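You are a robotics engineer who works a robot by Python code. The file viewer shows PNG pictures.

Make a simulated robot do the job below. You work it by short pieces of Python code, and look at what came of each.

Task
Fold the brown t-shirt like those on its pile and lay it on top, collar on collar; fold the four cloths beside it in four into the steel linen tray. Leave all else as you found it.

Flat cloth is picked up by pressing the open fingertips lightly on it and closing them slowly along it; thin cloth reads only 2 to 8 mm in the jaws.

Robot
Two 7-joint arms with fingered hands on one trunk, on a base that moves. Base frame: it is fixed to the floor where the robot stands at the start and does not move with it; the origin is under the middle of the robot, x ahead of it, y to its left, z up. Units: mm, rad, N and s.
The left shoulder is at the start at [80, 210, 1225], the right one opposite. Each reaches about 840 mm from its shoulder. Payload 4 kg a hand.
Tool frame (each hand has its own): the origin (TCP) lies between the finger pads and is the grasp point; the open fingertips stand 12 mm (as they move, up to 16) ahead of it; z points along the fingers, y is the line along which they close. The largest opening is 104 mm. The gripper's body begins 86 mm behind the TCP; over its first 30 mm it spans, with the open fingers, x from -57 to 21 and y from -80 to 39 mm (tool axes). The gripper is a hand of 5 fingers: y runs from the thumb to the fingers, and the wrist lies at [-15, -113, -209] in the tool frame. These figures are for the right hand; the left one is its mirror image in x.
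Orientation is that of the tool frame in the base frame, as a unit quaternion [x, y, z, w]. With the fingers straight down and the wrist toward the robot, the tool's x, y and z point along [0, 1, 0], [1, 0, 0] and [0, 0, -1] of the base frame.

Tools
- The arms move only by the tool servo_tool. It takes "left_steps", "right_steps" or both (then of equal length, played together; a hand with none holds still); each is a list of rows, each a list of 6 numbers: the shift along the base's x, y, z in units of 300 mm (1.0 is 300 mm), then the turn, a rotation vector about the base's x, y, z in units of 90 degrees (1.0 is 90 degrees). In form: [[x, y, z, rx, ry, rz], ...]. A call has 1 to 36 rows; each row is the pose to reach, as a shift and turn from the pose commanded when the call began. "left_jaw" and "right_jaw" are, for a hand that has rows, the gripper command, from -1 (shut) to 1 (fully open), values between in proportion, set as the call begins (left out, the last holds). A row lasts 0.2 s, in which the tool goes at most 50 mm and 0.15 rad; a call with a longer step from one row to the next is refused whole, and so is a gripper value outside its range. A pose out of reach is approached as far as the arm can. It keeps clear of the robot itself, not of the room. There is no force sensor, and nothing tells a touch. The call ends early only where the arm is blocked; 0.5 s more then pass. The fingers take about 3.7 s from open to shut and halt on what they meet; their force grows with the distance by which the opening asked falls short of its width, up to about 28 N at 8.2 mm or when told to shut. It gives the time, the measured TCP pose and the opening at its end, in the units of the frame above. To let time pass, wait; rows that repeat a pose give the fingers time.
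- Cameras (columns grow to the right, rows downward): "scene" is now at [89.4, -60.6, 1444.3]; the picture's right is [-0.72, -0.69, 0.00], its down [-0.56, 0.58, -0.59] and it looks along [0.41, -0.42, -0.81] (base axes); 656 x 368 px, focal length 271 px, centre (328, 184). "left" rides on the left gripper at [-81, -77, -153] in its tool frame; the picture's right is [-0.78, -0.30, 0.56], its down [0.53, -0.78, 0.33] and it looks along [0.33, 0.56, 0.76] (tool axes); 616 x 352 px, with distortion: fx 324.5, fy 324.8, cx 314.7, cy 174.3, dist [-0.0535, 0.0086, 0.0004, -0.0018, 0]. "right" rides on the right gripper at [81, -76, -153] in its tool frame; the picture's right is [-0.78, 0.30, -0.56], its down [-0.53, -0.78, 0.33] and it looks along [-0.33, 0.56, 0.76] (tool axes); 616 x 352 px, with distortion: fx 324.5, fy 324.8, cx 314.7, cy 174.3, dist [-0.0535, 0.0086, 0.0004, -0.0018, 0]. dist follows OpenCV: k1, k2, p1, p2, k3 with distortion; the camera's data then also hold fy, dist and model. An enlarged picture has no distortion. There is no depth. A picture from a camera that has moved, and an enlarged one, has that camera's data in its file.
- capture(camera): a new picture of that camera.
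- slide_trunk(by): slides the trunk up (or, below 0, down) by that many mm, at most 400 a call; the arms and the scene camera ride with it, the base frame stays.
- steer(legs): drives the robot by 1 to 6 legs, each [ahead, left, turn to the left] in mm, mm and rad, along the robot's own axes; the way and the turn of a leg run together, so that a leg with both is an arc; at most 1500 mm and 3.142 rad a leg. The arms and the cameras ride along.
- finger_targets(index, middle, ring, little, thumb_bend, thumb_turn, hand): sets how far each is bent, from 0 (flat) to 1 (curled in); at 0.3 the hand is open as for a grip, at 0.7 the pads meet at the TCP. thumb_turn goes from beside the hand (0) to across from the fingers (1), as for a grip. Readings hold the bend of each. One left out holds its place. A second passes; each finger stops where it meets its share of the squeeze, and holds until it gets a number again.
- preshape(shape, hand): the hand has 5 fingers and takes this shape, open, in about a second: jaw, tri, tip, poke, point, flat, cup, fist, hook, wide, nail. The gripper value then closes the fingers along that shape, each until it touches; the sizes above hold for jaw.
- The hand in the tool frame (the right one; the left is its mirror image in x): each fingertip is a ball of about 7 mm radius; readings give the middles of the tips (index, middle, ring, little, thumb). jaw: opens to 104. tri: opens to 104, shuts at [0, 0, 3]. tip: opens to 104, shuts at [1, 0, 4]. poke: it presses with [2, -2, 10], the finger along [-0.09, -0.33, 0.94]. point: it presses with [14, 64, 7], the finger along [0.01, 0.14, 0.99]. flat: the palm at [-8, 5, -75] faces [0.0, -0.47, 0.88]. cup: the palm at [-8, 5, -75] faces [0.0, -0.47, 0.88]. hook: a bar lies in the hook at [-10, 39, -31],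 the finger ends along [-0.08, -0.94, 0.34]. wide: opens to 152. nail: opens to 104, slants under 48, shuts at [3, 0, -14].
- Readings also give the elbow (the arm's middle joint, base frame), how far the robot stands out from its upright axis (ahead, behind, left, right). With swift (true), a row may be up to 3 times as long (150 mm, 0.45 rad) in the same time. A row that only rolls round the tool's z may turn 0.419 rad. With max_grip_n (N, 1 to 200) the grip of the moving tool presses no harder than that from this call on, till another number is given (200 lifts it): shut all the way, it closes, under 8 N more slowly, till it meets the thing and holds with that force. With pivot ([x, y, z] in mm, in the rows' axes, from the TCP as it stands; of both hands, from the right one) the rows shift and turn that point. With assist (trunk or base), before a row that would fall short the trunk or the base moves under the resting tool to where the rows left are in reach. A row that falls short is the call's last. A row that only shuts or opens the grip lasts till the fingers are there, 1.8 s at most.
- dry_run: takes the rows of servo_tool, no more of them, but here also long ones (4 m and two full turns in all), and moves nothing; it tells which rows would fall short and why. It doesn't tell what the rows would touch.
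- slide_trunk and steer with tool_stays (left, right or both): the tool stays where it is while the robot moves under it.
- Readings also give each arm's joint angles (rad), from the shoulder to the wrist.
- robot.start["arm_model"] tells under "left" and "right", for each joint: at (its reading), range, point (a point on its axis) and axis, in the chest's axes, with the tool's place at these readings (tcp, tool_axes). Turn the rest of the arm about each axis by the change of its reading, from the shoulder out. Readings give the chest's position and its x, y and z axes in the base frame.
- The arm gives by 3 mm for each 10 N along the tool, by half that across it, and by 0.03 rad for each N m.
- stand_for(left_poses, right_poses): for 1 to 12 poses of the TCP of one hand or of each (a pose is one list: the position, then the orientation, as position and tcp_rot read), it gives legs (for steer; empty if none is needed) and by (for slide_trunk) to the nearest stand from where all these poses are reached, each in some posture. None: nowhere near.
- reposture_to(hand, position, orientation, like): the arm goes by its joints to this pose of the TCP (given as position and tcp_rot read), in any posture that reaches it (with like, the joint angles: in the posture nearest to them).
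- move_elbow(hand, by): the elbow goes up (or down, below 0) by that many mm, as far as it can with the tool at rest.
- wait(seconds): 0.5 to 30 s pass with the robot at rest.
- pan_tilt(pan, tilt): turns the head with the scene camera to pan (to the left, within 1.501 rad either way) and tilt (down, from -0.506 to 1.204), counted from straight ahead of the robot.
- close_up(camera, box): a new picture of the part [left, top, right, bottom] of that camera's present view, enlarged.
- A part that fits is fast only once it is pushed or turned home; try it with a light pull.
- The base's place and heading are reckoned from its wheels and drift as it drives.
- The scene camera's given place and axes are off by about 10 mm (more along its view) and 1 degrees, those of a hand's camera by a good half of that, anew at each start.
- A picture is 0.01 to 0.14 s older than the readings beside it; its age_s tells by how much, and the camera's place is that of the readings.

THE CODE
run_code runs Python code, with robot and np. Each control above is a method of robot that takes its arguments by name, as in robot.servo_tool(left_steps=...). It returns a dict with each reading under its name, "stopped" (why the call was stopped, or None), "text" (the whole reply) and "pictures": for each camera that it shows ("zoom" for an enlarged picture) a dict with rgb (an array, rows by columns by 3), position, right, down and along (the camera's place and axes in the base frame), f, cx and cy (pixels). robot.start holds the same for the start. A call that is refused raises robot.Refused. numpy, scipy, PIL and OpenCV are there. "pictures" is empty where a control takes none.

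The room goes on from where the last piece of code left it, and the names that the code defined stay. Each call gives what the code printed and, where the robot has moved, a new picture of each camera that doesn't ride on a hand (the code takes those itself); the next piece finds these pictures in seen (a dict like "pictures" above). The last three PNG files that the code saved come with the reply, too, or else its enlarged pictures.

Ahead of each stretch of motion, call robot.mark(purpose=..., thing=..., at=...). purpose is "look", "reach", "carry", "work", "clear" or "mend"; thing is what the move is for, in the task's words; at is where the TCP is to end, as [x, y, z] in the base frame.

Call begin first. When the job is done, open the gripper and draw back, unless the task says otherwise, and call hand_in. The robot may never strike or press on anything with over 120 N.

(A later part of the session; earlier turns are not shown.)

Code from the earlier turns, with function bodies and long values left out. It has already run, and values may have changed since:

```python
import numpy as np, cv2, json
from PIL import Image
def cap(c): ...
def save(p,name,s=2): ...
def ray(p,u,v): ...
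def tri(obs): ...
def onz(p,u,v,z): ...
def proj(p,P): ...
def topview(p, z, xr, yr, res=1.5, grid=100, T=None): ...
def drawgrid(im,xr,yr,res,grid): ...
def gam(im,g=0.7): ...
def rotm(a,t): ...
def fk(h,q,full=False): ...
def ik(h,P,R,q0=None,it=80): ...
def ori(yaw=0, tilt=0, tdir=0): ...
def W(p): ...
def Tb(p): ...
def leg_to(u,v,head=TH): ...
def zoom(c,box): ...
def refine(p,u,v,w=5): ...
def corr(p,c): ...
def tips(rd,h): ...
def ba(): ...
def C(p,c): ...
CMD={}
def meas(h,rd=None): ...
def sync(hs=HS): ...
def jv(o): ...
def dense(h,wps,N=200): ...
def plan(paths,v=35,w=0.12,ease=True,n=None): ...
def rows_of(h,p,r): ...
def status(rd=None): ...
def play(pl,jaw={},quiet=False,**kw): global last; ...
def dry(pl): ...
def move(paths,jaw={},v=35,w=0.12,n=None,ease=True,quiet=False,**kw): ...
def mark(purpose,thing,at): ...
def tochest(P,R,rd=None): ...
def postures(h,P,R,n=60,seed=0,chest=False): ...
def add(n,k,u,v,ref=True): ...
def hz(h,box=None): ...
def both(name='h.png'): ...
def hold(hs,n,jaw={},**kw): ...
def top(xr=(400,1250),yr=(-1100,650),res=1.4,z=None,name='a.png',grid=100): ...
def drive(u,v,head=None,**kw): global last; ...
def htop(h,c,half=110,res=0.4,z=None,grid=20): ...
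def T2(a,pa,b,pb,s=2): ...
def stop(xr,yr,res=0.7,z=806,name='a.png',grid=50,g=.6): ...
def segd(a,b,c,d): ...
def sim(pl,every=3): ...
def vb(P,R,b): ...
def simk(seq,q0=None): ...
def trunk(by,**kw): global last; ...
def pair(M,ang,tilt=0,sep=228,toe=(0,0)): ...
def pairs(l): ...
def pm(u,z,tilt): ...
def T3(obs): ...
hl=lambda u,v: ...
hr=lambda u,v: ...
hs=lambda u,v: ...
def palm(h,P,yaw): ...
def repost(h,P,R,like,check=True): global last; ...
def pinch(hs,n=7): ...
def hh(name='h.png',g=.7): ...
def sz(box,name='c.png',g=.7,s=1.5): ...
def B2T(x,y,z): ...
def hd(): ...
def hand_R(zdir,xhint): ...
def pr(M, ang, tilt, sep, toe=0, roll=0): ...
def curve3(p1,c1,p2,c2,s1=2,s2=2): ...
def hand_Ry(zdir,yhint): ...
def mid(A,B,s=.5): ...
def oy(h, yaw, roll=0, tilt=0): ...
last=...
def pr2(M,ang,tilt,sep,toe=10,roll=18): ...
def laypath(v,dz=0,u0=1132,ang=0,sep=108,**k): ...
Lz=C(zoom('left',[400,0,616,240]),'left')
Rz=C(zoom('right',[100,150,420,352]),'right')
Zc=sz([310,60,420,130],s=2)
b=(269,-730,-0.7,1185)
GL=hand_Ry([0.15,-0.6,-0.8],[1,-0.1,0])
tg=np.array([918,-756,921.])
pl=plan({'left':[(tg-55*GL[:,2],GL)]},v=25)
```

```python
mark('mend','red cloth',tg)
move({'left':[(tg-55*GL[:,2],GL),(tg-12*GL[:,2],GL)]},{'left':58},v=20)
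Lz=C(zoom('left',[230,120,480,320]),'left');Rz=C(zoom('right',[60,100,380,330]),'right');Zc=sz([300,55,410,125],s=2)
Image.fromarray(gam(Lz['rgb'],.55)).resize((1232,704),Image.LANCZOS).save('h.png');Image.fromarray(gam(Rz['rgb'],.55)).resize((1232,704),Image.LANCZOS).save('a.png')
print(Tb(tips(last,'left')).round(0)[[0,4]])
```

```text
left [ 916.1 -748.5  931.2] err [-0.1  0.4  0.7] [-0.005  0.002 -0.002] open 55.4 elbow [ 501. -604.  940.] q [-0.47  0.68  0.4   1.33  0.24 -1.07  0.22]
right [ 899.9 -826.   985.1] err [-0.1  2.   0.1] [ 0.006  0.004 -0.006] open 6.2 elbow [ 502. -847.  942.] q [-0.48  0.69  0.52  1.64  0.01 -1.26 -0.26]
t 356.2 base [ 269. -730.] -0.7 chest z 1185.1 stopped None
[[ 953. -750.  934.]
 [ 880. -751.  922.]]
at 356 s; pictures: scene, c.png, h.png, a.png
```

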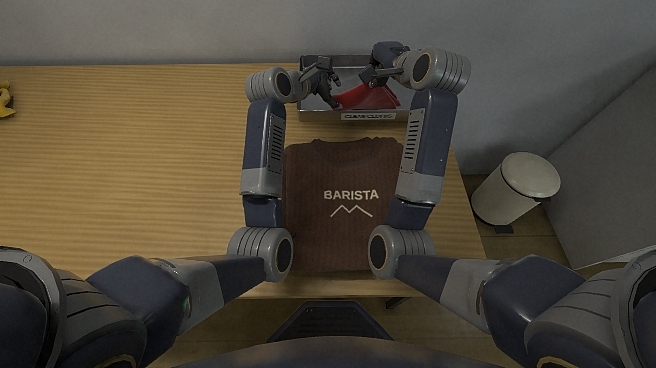

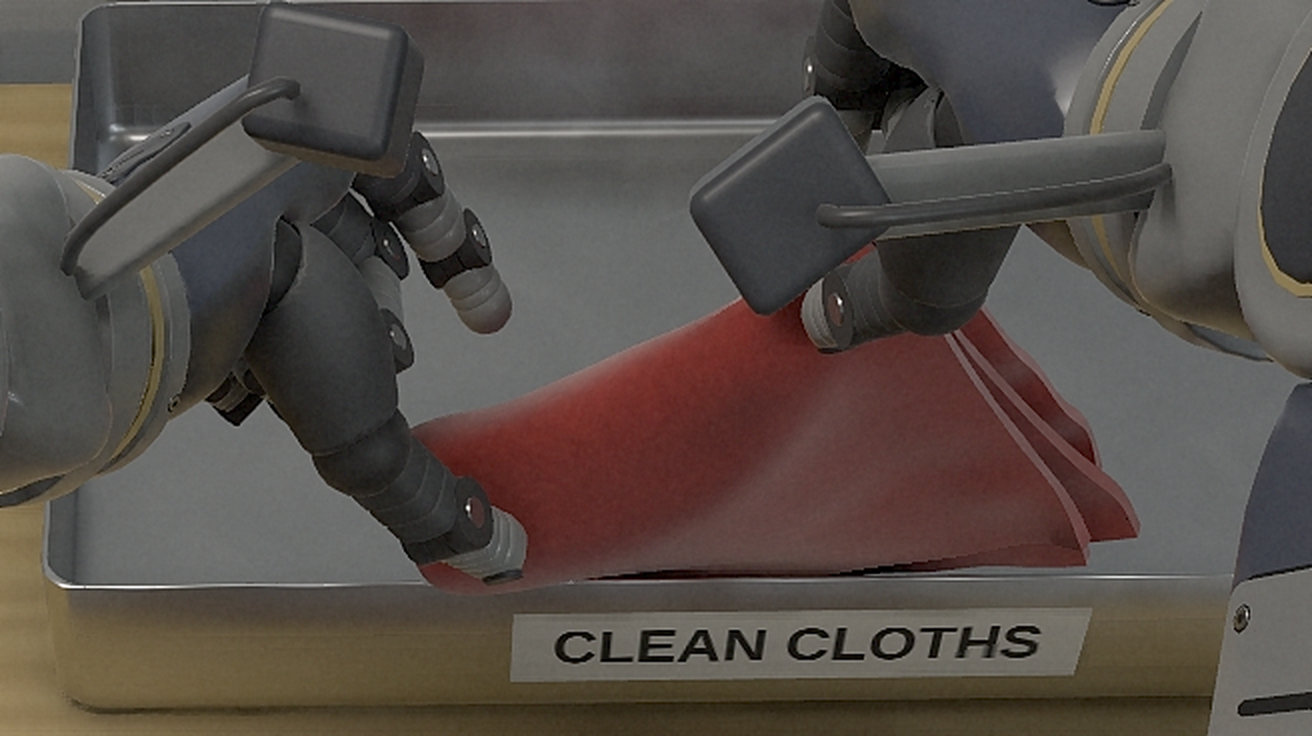

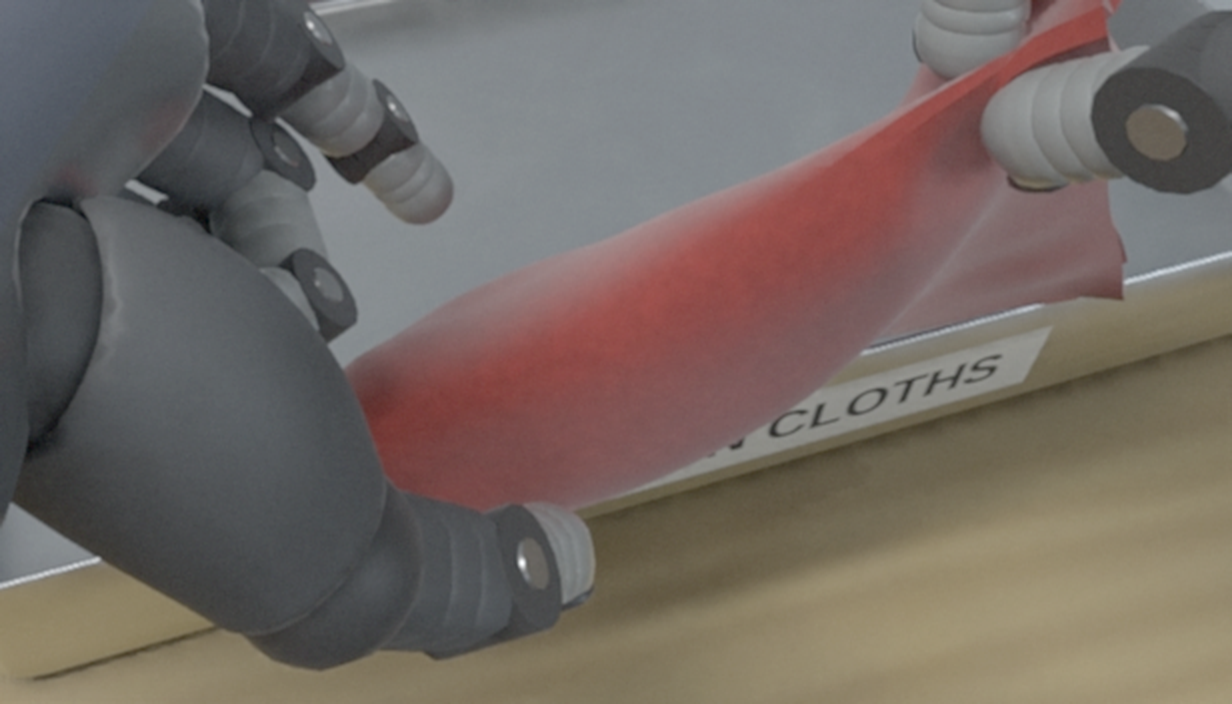

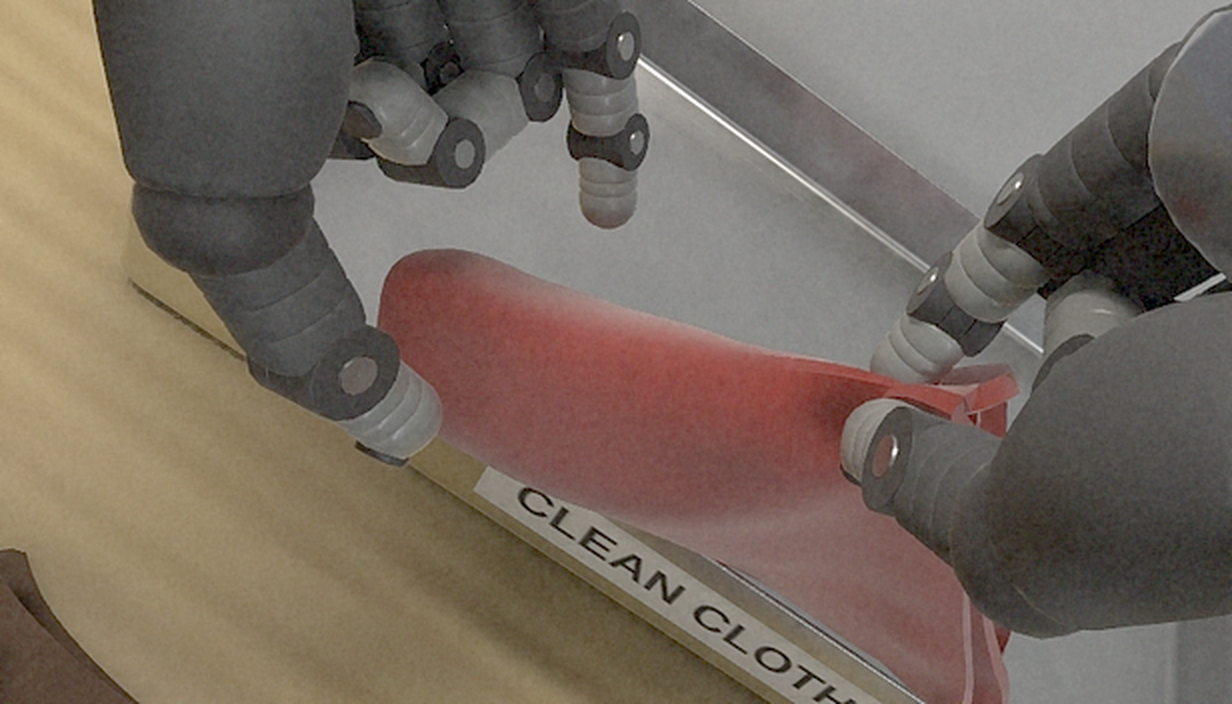

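```python
move({'left':[[920,-759,909]]},v=10,quiet=True)
pinch(['left'],9);status()
both('a.png');hh();Zc=sz([300,55,410,125],s=2)
```

```text
left tips [-0.7, 9.0, 4.0] [8.0, -2.4, -50.4] [-0.4, -11.7, 4.5]
left [ 919.7 -758.5  910.3] err [-0.3  0.5  1.3] [-0.005  0.002 -0.002] open 0.0 elbow [ 497. -605.  937.] q [-0.49  0.66  0.4   1.28  0.24 -0.99  0.21]
right [ 899.9 -826.   985.1] err [-0.1  2.   0.1] [ 0.006  0.004 -0.006] open 6.2 elbow [ 502. -847.  942.] q [-0.48  0.69  0.52  1.63  0.01 -1.26 -0.26]
t 359.8 base [ 269. -730.] -0.7 chest z 1185.1 stopped None
at 360 s; pictures: scene, a.png, h.png, c.png
```

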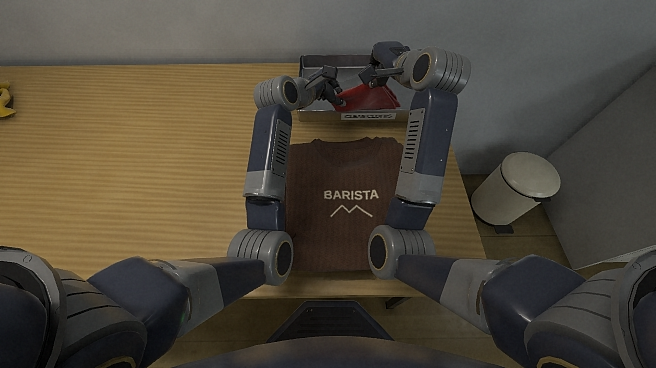

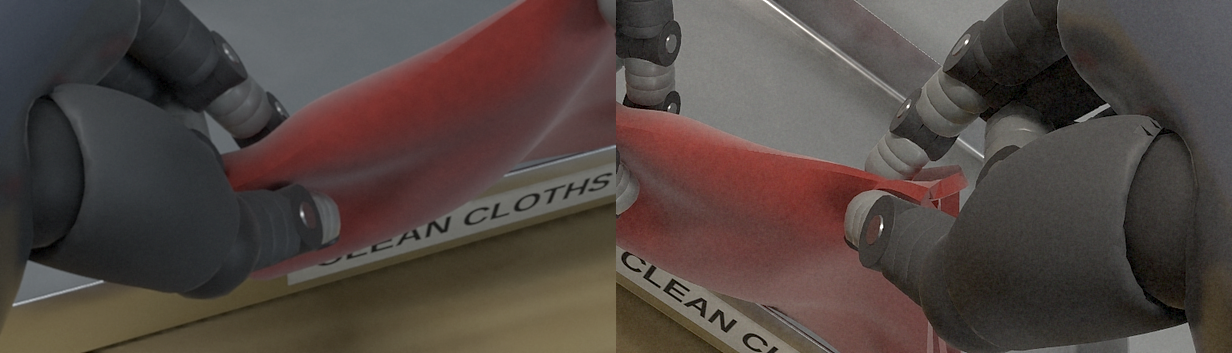

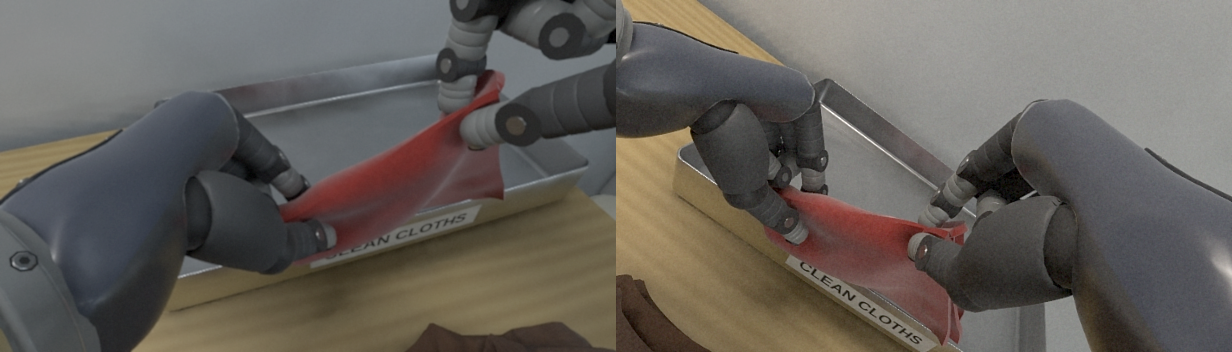

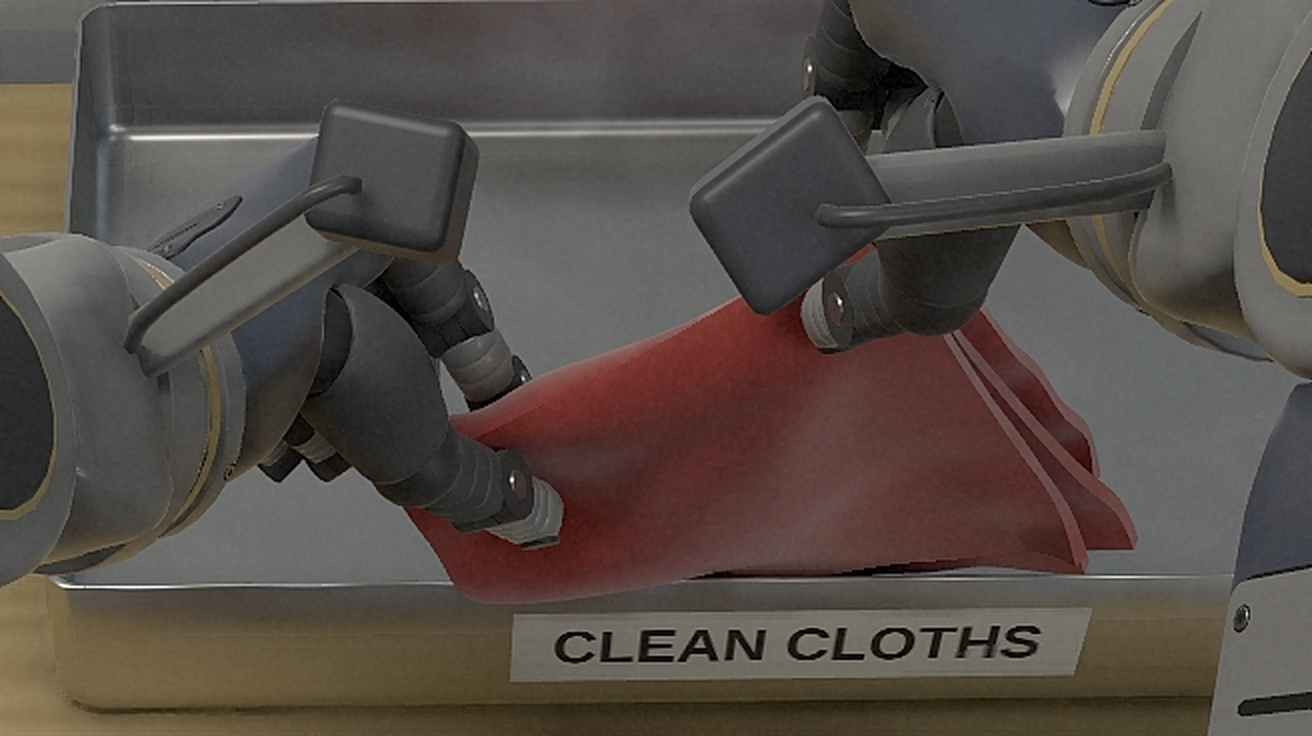

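```python
def pr3(M,tilt,sep=104,ang=0,rl=14,rr=26,deep=14):
    a=pr2(M,ang,tilt,sep,10,rl)['left'];b_=pr2(M,ang,tilt,sep,10,rr)['right']
    return {'left':(a[0]+deep*ori(ang,tilt,ang)[:,2],a[1]),'right':b_}
vv=-732
pl=plan(pairs([pr3([960,-775,1020],30),pr3([1050,vv-10,1015],45),pr3([1118,vv,980],52)]),v=26)
r=dry(pl);sim(pl,3);print(np.linalg.norm(pl['left'][0]-pl['right'][0],axis=1).round(0))
if 'every row is in reach' in r['text']:
    mark('carry','red cloth',[1000,-674,842]);play(pl);hh();Zc=sz([260,20,400,140],s=2);Lf=C(cap('left'),'left');Rf=C(cap('right'),'right')
```

```text
14 rows: every row is in reach
left fingertips at the last pose, as now bent (base frame): [[781.0, -1073.0, 976.0], [748.0, -1033.0, 1001.0], [752.0, -1015.0, 1003.0], [756.0, -1003.0, 1006.0], [771.0, -1065.0, 961.0]]
right fingertips at the last pose, as now bent (base frame): [[731.0, -1155.0, 984.0], [678.0, -1172.0, 1013.0], [671.0, -1190.0, 1013.0], [667.0, -1202.0, 1013.0], [720.0, -1154.0, 972.0]]
0  l [ 921. -756.  921.] e0/0.00 elb[ 228.  123. -246.] q4 1.29 q6 -1.00 | r [ 903. -828.  989.] e0/0.00 elb[ 234. -119. -241.] q4 1.62 q6 -1.26 | gap 35 4 4
3  l [ 942. -737.  990.] e0/0.00 elb[ 251.  121. -229.] q4 1.36 q6 -1.04 | r [ 932. -828. 1014.] e0/0.00 elb[ 259. -123. -223.] q4 1.51 q6 -1.23 | gap 25 4 4
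6  l [ 985. -714. 1008.] e0/0.00 elb[ 263.  132. -223.] q4 1.28 q6 -0.84 | r [ 979. -822. 1020.] e0/0.00 elb[ 279. -128. -208.] q4 1.29 q6 -1.07 | gap 42 4 4
9  l [1060. -690. 1005.] e0/0.00 elb[ 291.  154. -205.] q4 0.95 q6 -0.45 | r [1050. -794. 1015.] e0/0.00 elb[ 299. -130. -187.] q4 0.94 q6 -0.73 | gap 38 4 4
12  l [1121. -681.  977.] e0/0.00 elb[ 332.  184. -158.] q4 0.42 q6 -0.14 | r [1110. -785.  986.] e0/0.00 elb[ 338. -151. -139.] q4 0.38 q6 -0.53 | gap 38 4 4
13  l [1129. -680.  971.] e0/0.00 elb[ 338.  164. -143.] q4 0.28 q6 -0.22 | r [1118. -784.  980.] e0/0.00 elb[ 348. -160. -124.] q4 0.23 q6 -0.51 | gap 38 4 4
[101.  95.  92.  94.  99. 105. 109. 108. 106. 105. 105. 105. 105. 105.]
left [1131.6 -679.4  972.1] err [2.6 0.6 0.7] [-0.006  0.002 -0.004] open 0.0 elbow [ 627. -502. 1068.] q [ 0.    1.2  -1.03  0.3   0.72  0.18  0.25]
right [1120.1 -781.5  979.4] err [ 2.1  2.5 -0.6] [0.004 0.009 0.005] open 5.7 elbow [ 618. -888. 1061.] q [-0.14  1.2   0.69  0.25  1.2  -0.51 -1.75]
t 364.0 base [ 269. -730.] -0.7 chest z 1185.0 stopped None
at 365 s; pictures: scene, h.png, c.png
```

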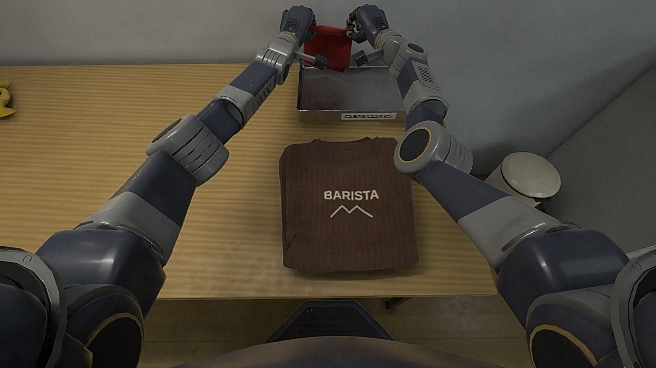

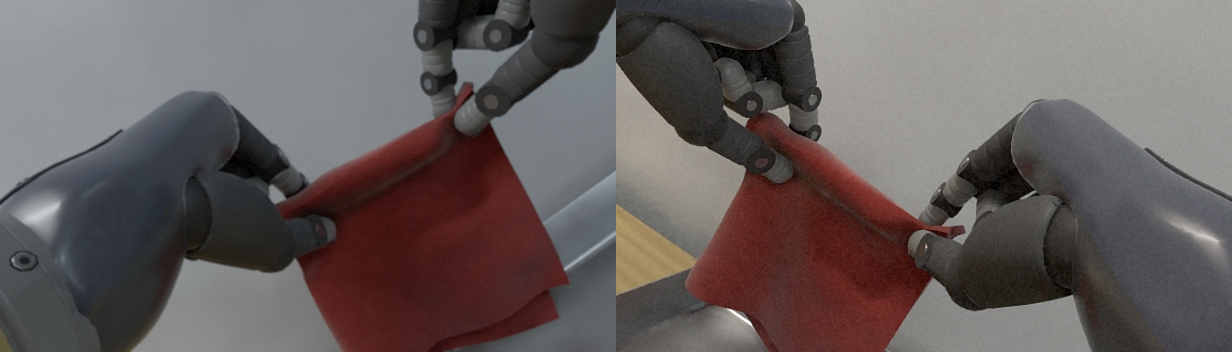

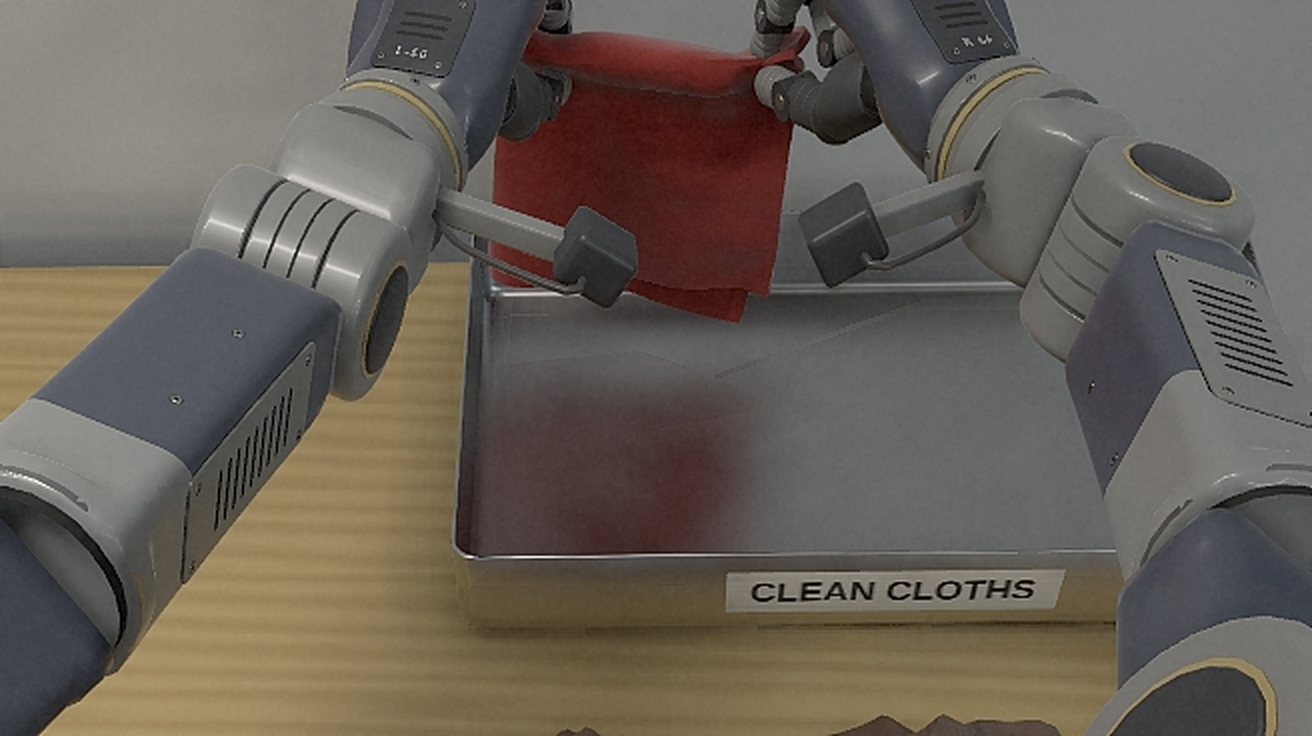

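```python
print('outer R',T3([(Zc,769/2,295/2),(Lf,568,284)]),'inner R',T3([(Zc,741/2,322/2),(Lf,557,318)]),'near L',T3([(Zc,495/2,280/2),(Rf,71,285)]))
vv=-742
lay=[pr3([u,vv,z_],t,deep=dp) for u,z_,t,dp in [(1115,940,52,18),(1078,924,49,18),(1035,897,42,18),(1000,864,32,18),(992,848,22,16)]]
pl=plan(pairs(lay),v=20);r=dry(pl);sim(pl,2)
```

```text
outer R (array([1131.8, -786.8,  848.4]), [0.0, 0.0]) inner R (array([1141. , -773.5,  825.1]), [0.0, 0.0]) near L (array([1142.1, -642.5,  851. ]), [0.4, 0.4])
13 rows: left hand would fall short: row 3 (row 3: joint 4 at its end (1 is at the shoulder); short by 8.0 mm and 0.0 rad; another posture of the arm reaches the last pose; with assist the robot looks for a place from which the rows are in reach)
left fingertips at the last pose, as now bent (base frame): [[660.0, -1034.0, 833.0], [641.0, -997.0, 885.0], [648.0, -980.0, 887.0], [653.0, -968.0, 890.0], [643.0, -1023.0, 828.0]]
right fingertips at the last pose, as now bent (base frame): [[613.0, -1116.0, 849.0], [577.0, -1140.0, 894.0], [571.0, -1158.0, 894.0], [567.0, -1171.0, 894.0], [598.0, -1113.0, 844.0]]
0  l [1129. -683.  962.] e0/0.00 elb[ 354.  220. -119.] q4 0.25 q6 0.20 | r [1118. -787.  971.] e0/0.00 elb[ 347. -162. -125.] q4 0.22 q6 -0.52 | gap 39 4 4
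2  l [1129. -690.  930.] e3/0.00 elb[ 355.  193. -116.] q4 0.05 q6 0.33 | r [1115. -794.  941.] e0/0.00 elb[ 352. -178. -120.] q4 0.06 q6 -0.54 | gap 39 4 4
4  l [1096. -690.  914.] e0/0.00 elb[ 327.  228. -168.] q4 0.46 q6 0.13 | r [1082. -794.  926.] e0/0.00 elb[ 314. -148. -176.] q4 0.49 q6 -0.57 | gap 39 4 4
6  l [1063. -690.  895.] e0/0.00 elb[ 286.  202. -217.] q4 0.70 q6 -0.11 | r [1050. -794.  908.] e0/0.00 elb[ 285. -142. -207.] q4 0.72 q6 -0.60 | gap 39 4 4
8  l [1032. -690.  871.] e0/0.00 elb[ 260.  180. -237.] q4 0.84 q6 -0.29 | r [1020. -794.  885.] e0/0.00 elb[ 264. -140. -226.] q4 0.86 q6 -0.65 | gap 40 4 4
10  l [1007. -690.  845.] e0/0.00 elb[ 250.  171. -243.] q4 0.91 q6 -0.46 | r [ 998. -794.  860.] e0/0.00 elb[ 256. -140. -232.] q4 0.92 q6 -0.73 | gap 39 4 4
12  l [ 998. -690.  833.] e0/0.00 elb[ 260.  167. -235.] q4 0.88 q6 -0.60 | r [ 992. -794.  848.] e0/0.00 elb[ 268. -140. -223.] q4 0.88 q6 -0.81 | gap 39 4 4
at 365 s; pictures: scene
```

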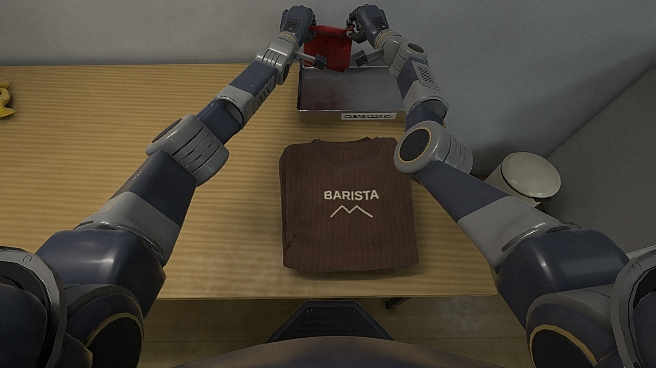

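```python
lay=[pr3([u,vv,z_],t,deep=dp) for u,z_,t,dp in [(1103,945,50,16),(1072,925,47,17),(1035,898,40,17),(1008,868,28,16),(1004,852,18,14)]]
pl=plan(pairs(lay),v=20);r=dry(pl)
if 'every row is in reach' in r['text']:
    play(pl);hh();Zc=sz([270,40,390,130],s=2)
```

```text
12 rows: every row is in reach
left fingertips at the last pose, as now bent (base frame): [[669.0, -1038.0, 837.0], [654.0, -1002.0, 892.0], [661.0, -985.0, 894.0], [666.0, -973.0, 897.0], [652.0, -1027.0, 834.0]]
right fingertips at the last pose, as now bent (base frame): [[624.0, -1121.0, 852.0], [592.0, -1146.0, 899.0], [585.0, -1164.0, 899.0], [581.0, -1177.0, 898.0], [609.0, -1118.0, 848.0]]
left [1008.6 -688.9  838.4] err [ 0.3  1.1 -0.3] [-0.004 -0.005 -0.001] open 0.0 elbow [ 554. -544.  965.] q [-0.13  0.82 -0.09  0.8   0.3  -0.65 -0.06]
right [1003.9 -791.8  851.9] err [-0.1  2.2 -0.1] [ 0.007  0.002 -0.006] open 4.8 elbow [ 558. -872.  979.] q [-0.26  0.87  0.55  0.78  0.39 -0.83 -0.54]
t 368.1 base [ 269. -730.] -0.7 chest z 1184.7 stopped None
at 368 s; pictures: scene, h.png, c.png
```

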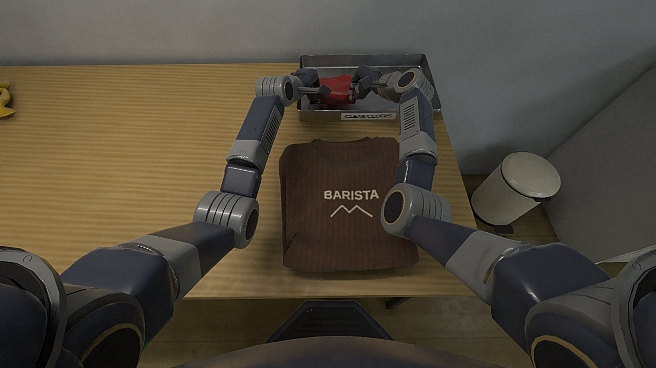

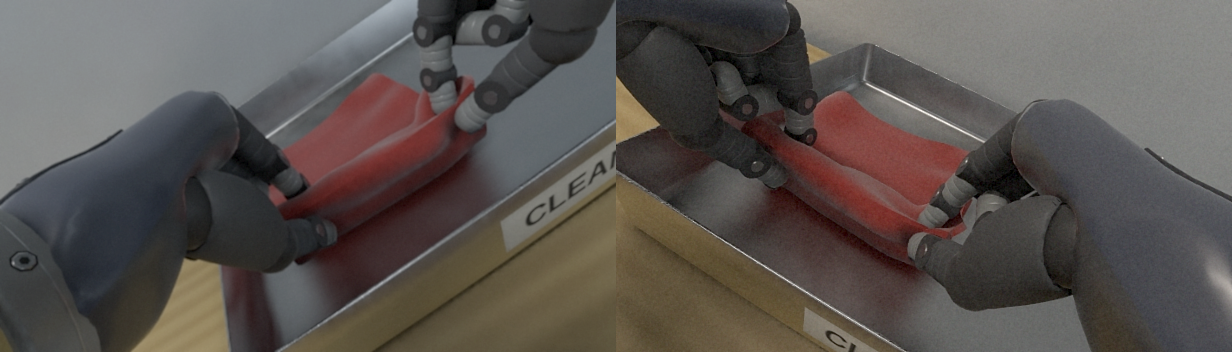

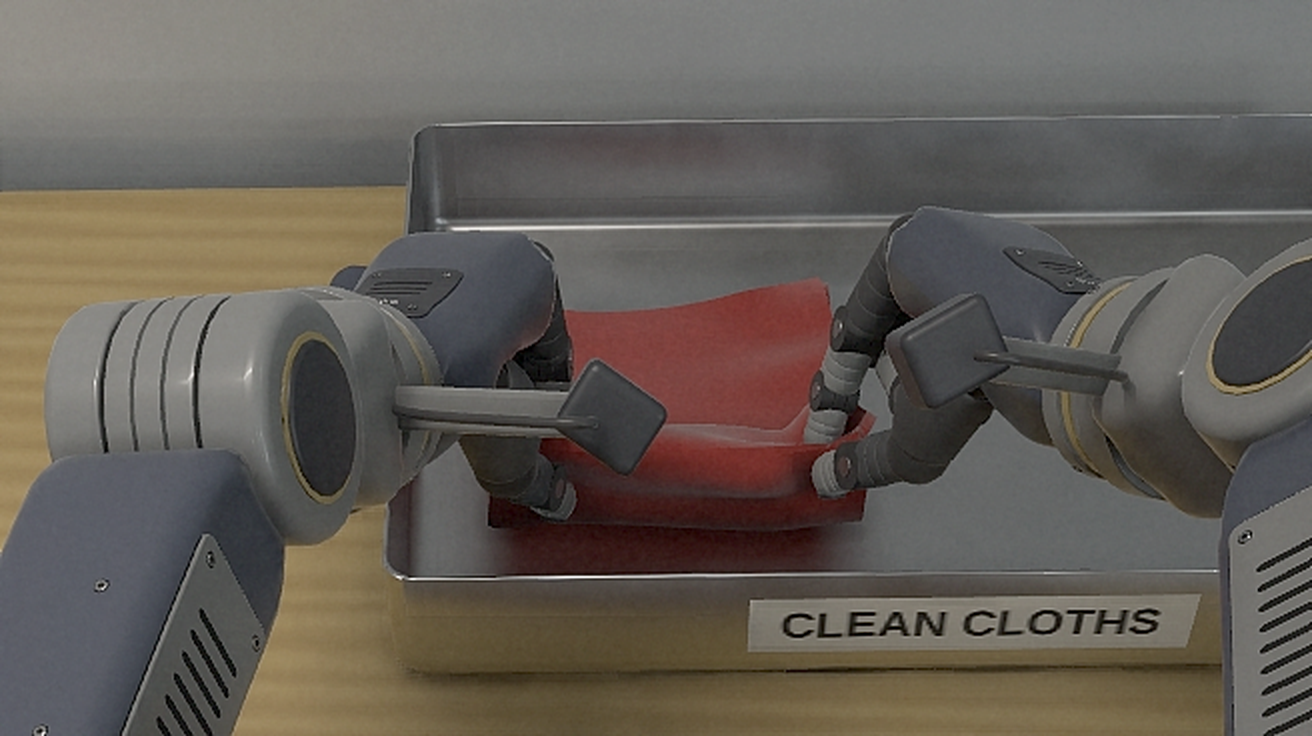

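```python
mark('clear','red cloth',[930,-640,980])
move(pairs([pr3([1008,vv,860],15,deep=8)]),{'left':46,'right':46},n=7,ease=False)
both('a.png');hh();Zc=sz([270,40,390,130],s=2)
```

```text
left [1010.8 -688.9  852.1] err [ 0.8  1.1 -0.2] [-0.002 -0.004  0.001] open 46.3 elbow [ 566. -545.  977.] q [-0.13  0.87 -0.09  0.78  0.28 -0.74 -0.03]
right [1007.8 -791.9  859.6] err [-0.2  2.1 -0.4] [ 0.006  0.004 -0.003] open 46.2 elbow [ 570. -875.  991.] q [-0.24  0.93  0.53  0.73  0.34 -0.88 -0.48]
t 370.3 base [ 269. -730.] -0.7 chest z 1184.7 stopped None
at 370 s; pictures: scene, a.png, h.png, c.png
```

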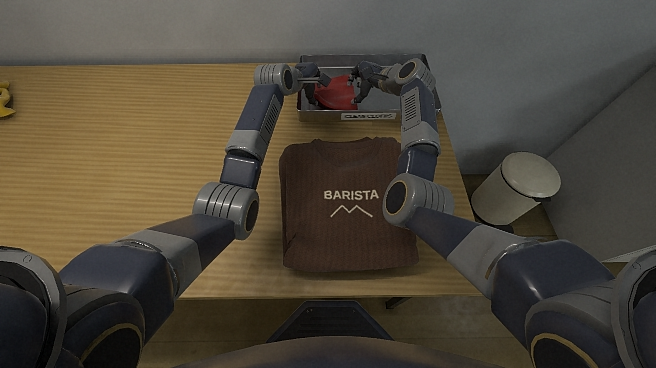

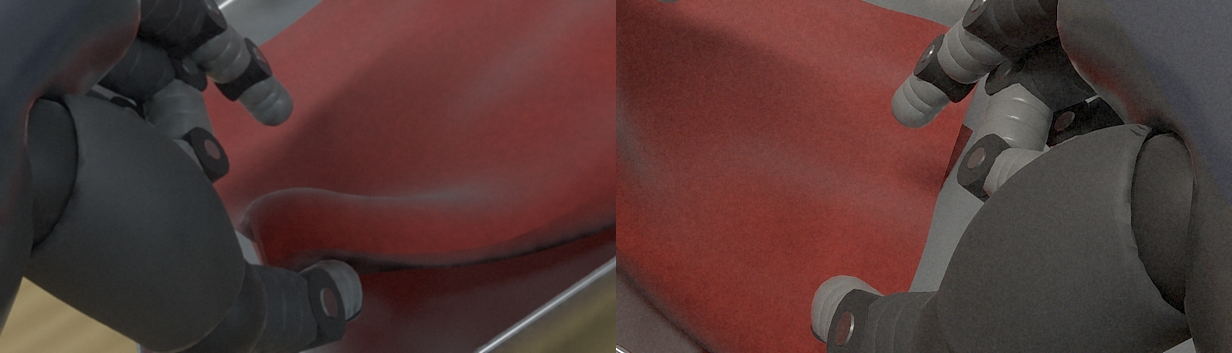

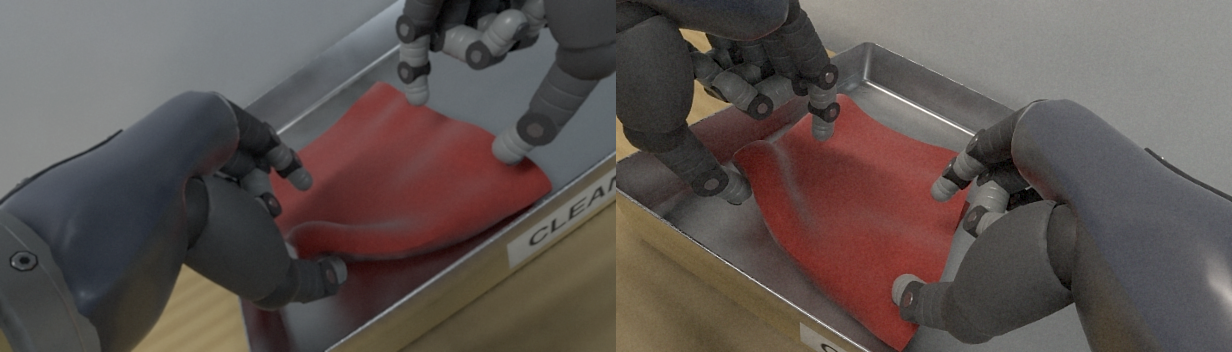

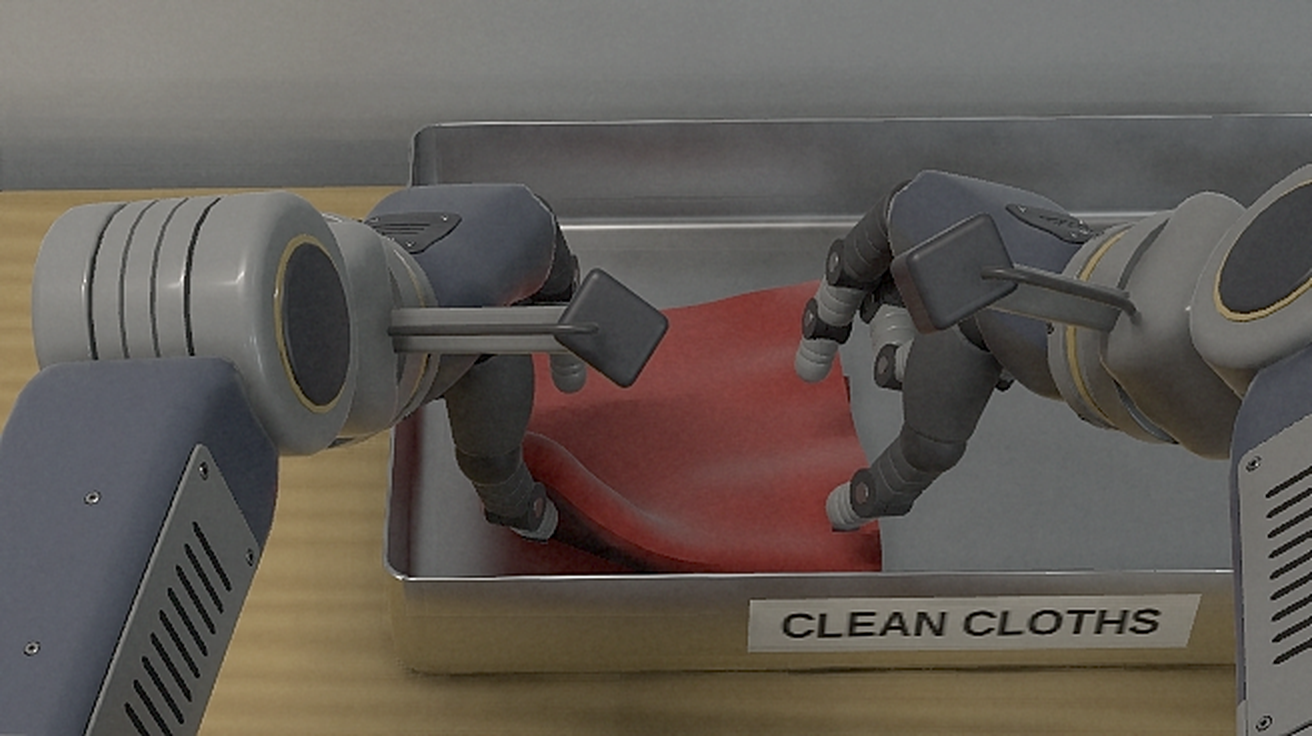

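```python
Lc=CMD['left'][0];Rc=CMD['right'][0];fin=pr2([880,-735,990],0,20,260,8,8)
move({'left':[Lc+[-14,6,8],Lc+[-32,16,30],Lc+[-50,25,70],fin['left']],'right':[Rc+[0,-4,14],Rc+[-10,-12,40],Rc+[-35,-25,72],fin['right']]},v=22)
Zc=sz([270,40,390,130],s=2);Lz=C(zoom('left',[330,60,616,280]),'left');Rz=C(zoom('right',[0,60,320,280]),'right')
Image.fromarray(gam(Lz['rgb'],.55)).resize((1232,704),Image.LANCZOS).save('h.png');Image.fromarray(gam(Rz['rgb'],.55)).resize((1232,704),Image.LANCZOS).save('a.png')
```

```text
left [ 881.  -603.6  990.2] err [1.  1.4 0.2] [-0.004 -0.001 -0.006] open 46.3 elbow [ 505. -517.  927.] q [ 0.    0.61 -0.09  1.72  0.17 -1.33  0.02]
right [ 880.2 -862.3  989.8] err [ 0.2  2.7 -0.2] [ 0.004  0.007 -0.   ] open 46.2 elbow [ 503. -867.  936.] q [-0.39  0.66  0.45  1.72  0.03 -1.37 -0.25]
t 373.2 base [ 269. -730.] -0.7 chest z 1184.8 stopped None
at 373 s; pictures: scene, c.png, h.png, a.png
```

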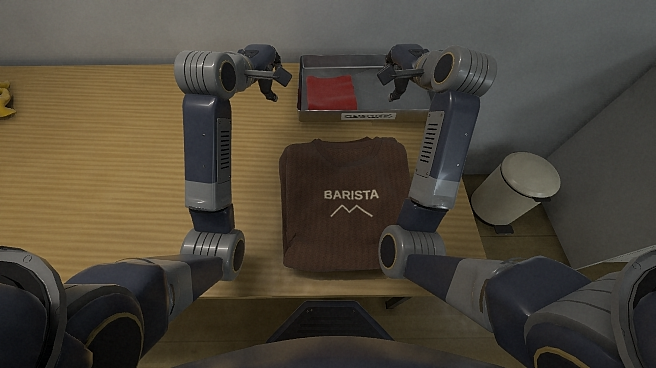

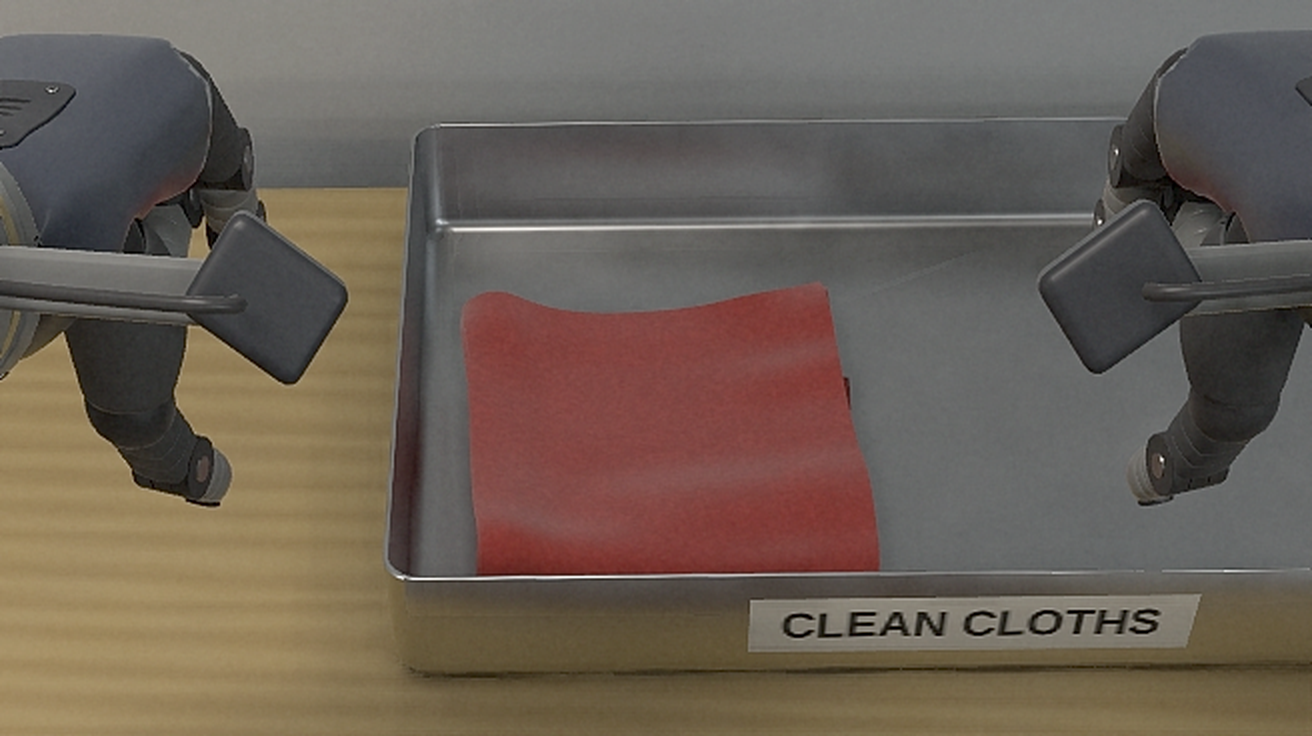

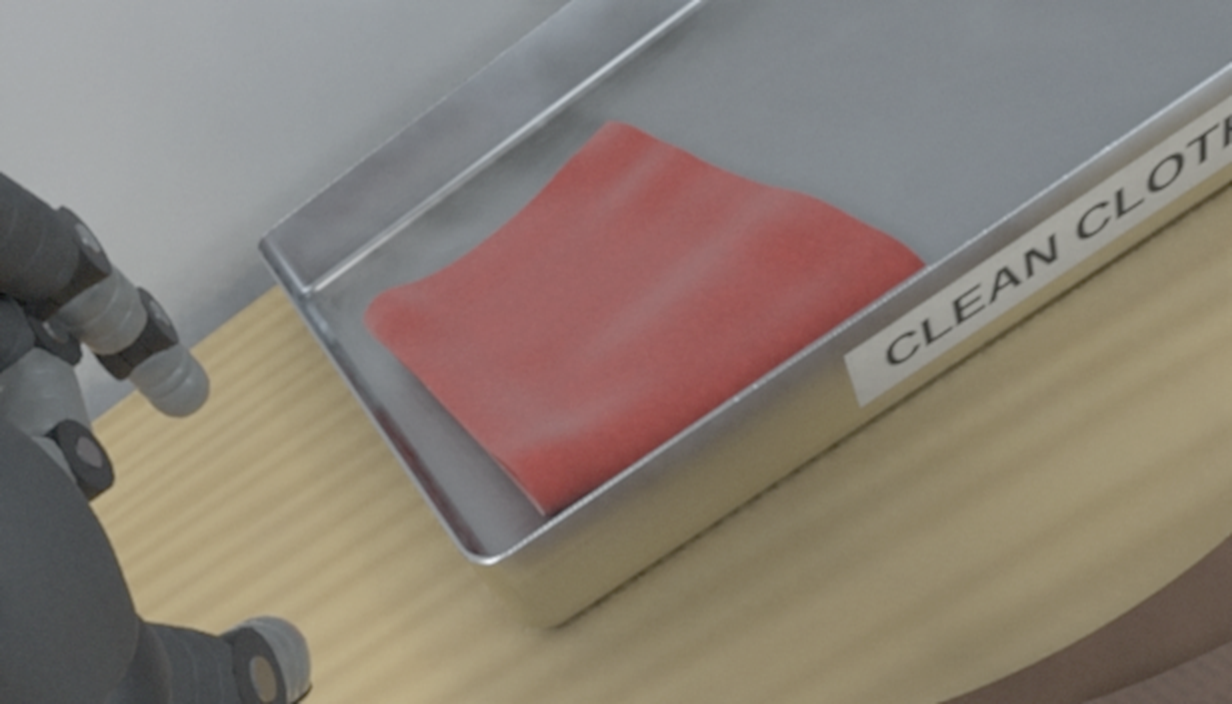

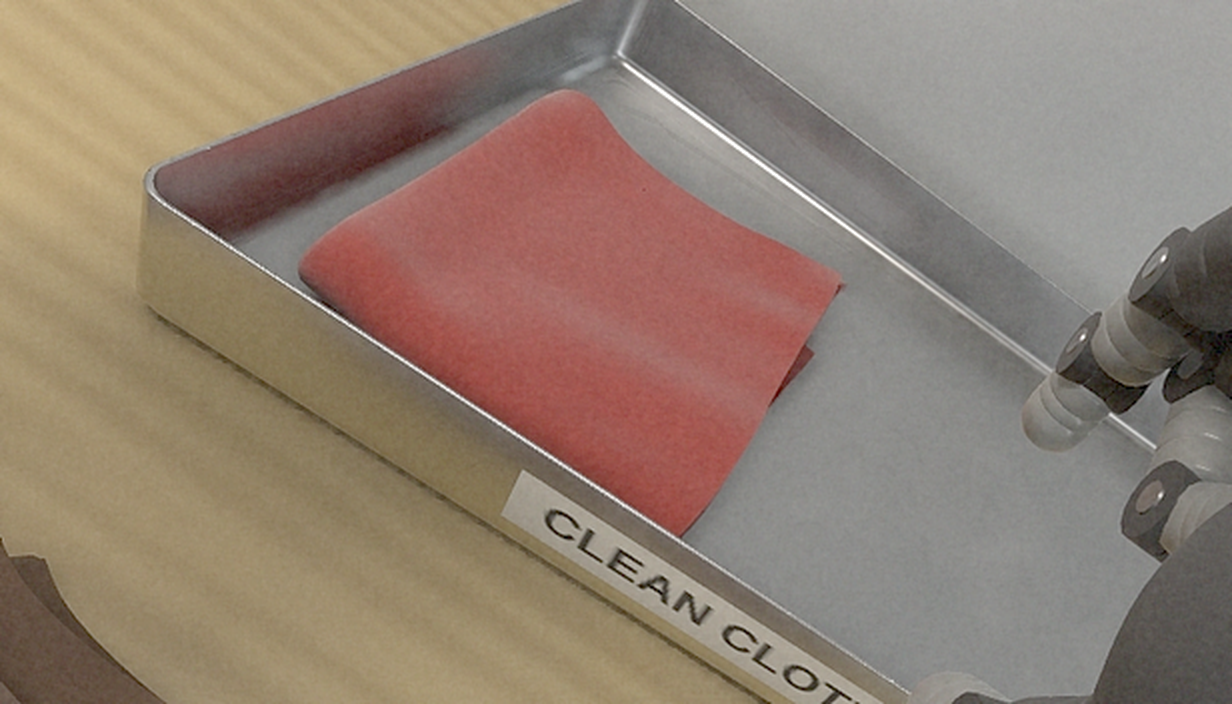

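```python
print('top FR',T3([(Zc,826/2,286/2),(Rz,842/2,280/2),(Lz,622/2,124/2)]),'low FR',T3([(Zc,848/2,378/2),(Rz,813/2,350/2)]))
print('FL',T3([(Zc,485/2,294/2),(Rz,565/2,92/2),(Lz,372/2,305/2)]))
print('NL',Tb(onz(Rz,303/2,270/2,825)).round(0),'NR',Tb(onz(Rz,685/2,535/2,815)).round(0))
```

```text
top FR (array([1118. , -795. ,  832.9]), [0.4, 2.7, 2.9]) low FR (array([1089.2, -803.6,  815.1]), [2.1, 2.1])
FL (array([1106.3, -659. ,  839.1]), [1.5, 0.9, 1.4])
NL [ 972. -664.  825.] NR [ 975. -808.  815.]
at 373 s; pictures: none, as the robot has not moved
```

```python
mark('reach','yellow cloth',[923,450,900])
trunk(70)
drive(255,290,0)
p=cap('scene');Image.fromarray(gam(p['rgb'],.7)).resize((1312,736),Image.LANCZOS).save('c.png')
```

```text
left [ 880.8 -604.  1059.6] err [1.  1.4 0.2] [-0.003  0.001 -0.006] open 46.3 elbow [ 505. -517.  997.] q [ 0.    0.61 -0.09  1.72  0.17 -1.33  0.02]
right [ 880.2 -862.2 1059.1] err [ 0.2  2.7 -0.2] [ 0.004  0.007 -0.   ] open 46.2 elbow [ 502. -866. 1006.] q [-0.39  0.66  0.46  1.72  0.03 -1.37 -0.25]
t 374.6 base [ 269. -730.] -0.7 chest z 1255.0 stopped None
left [ 851.5  393.4 1060.2] err [0.9 1.5 0.2] [-0.001  0.    -0.006] open 46.3 elbow [474. 472. 997.] q [ 0.    0.61 -0.09  1.72  0.17 -1.34  0.02]
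right [ 857.6  134.9 1059.7] err [ 0.1  2.7 -0.2] [ 0.006  0.007 -0.   ] open 46.2 elbow [ 480.  122. 1007.] q [-0.39  0.66  0.46  1.72  0.03 -1.37 -0.25]
t 380.0 base [240. 257.] 1.6 chest z 1255.0 stopped None
at 380 s; pictures: scene, c.png
```

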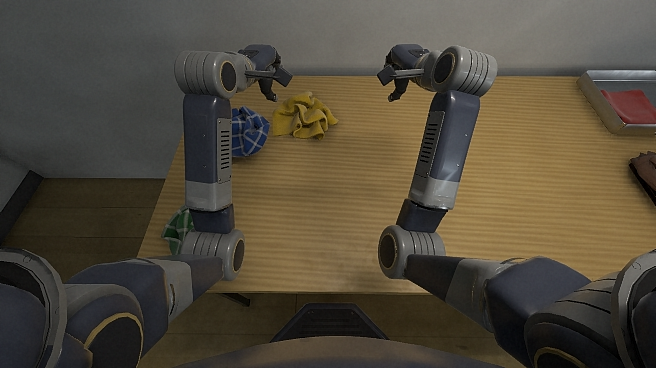

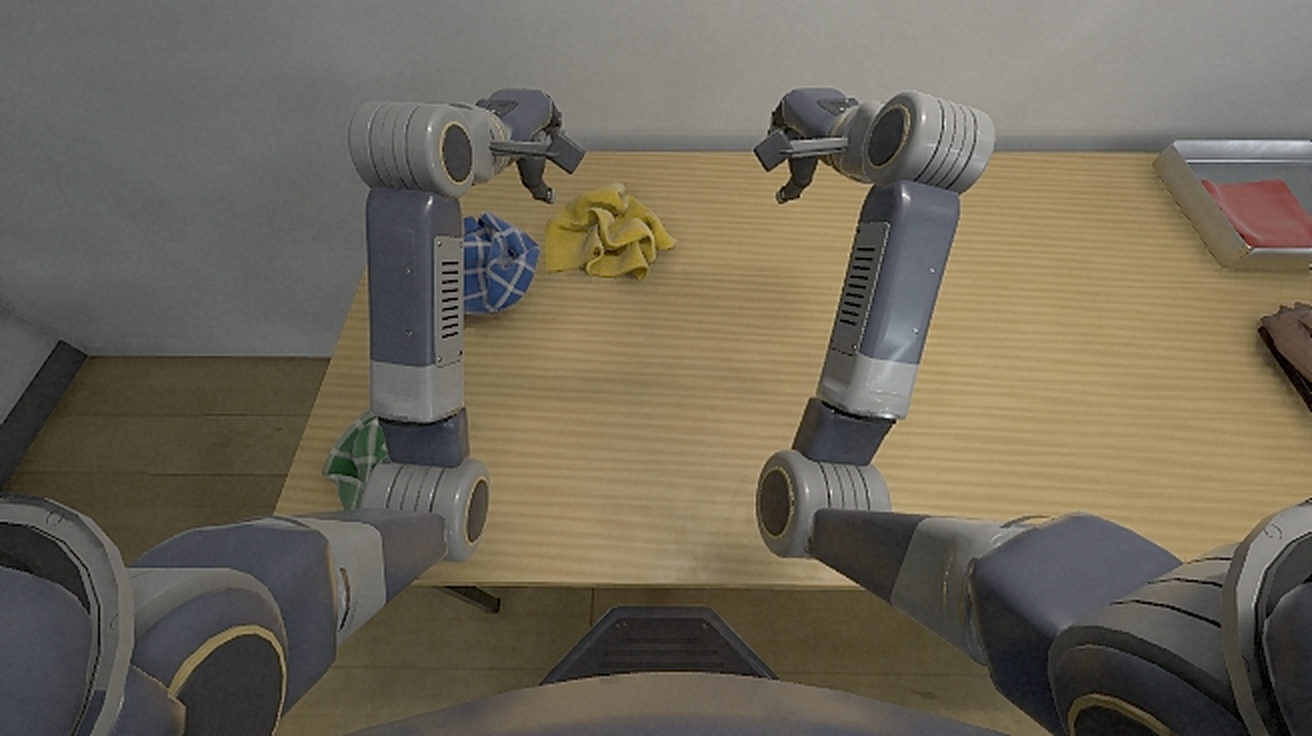

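```python
Zc=sz([262,84,350,146],s=2,g=.8)
Lf=C(cap('left'),'left');Rf=C(cap('right'),'right')
def zbox(h,c,half=150,g=.7,name=None,z=815):
    p=C(cap(h),h);pts=np.array([[c[0]+a,c[1]+b_,z] for a in(-half,half) for b_ in(-half,half)]);uv=proj(p,W(pts));H_,W_=p['rgb'].shape[:2]
    box=[max(0,uv[:,0].min()),max(0,uv[:,1].min()),min(W_,uv[:,0].max()),min(H_,uv[:,1].max())]
    q=C(zoom(h,box),h);Image.fromarray(gam(q['rgb'],g)).resize((2*W_,2*H_),Image.LANCZOS).save(name or h[0]+'.png');return q
Lz=zbox('left',(1020,350),120);Rz=zbox('right',(1020,350),120)
```

```text
at 380 s; pictures: c.png, l.png, r.png
```

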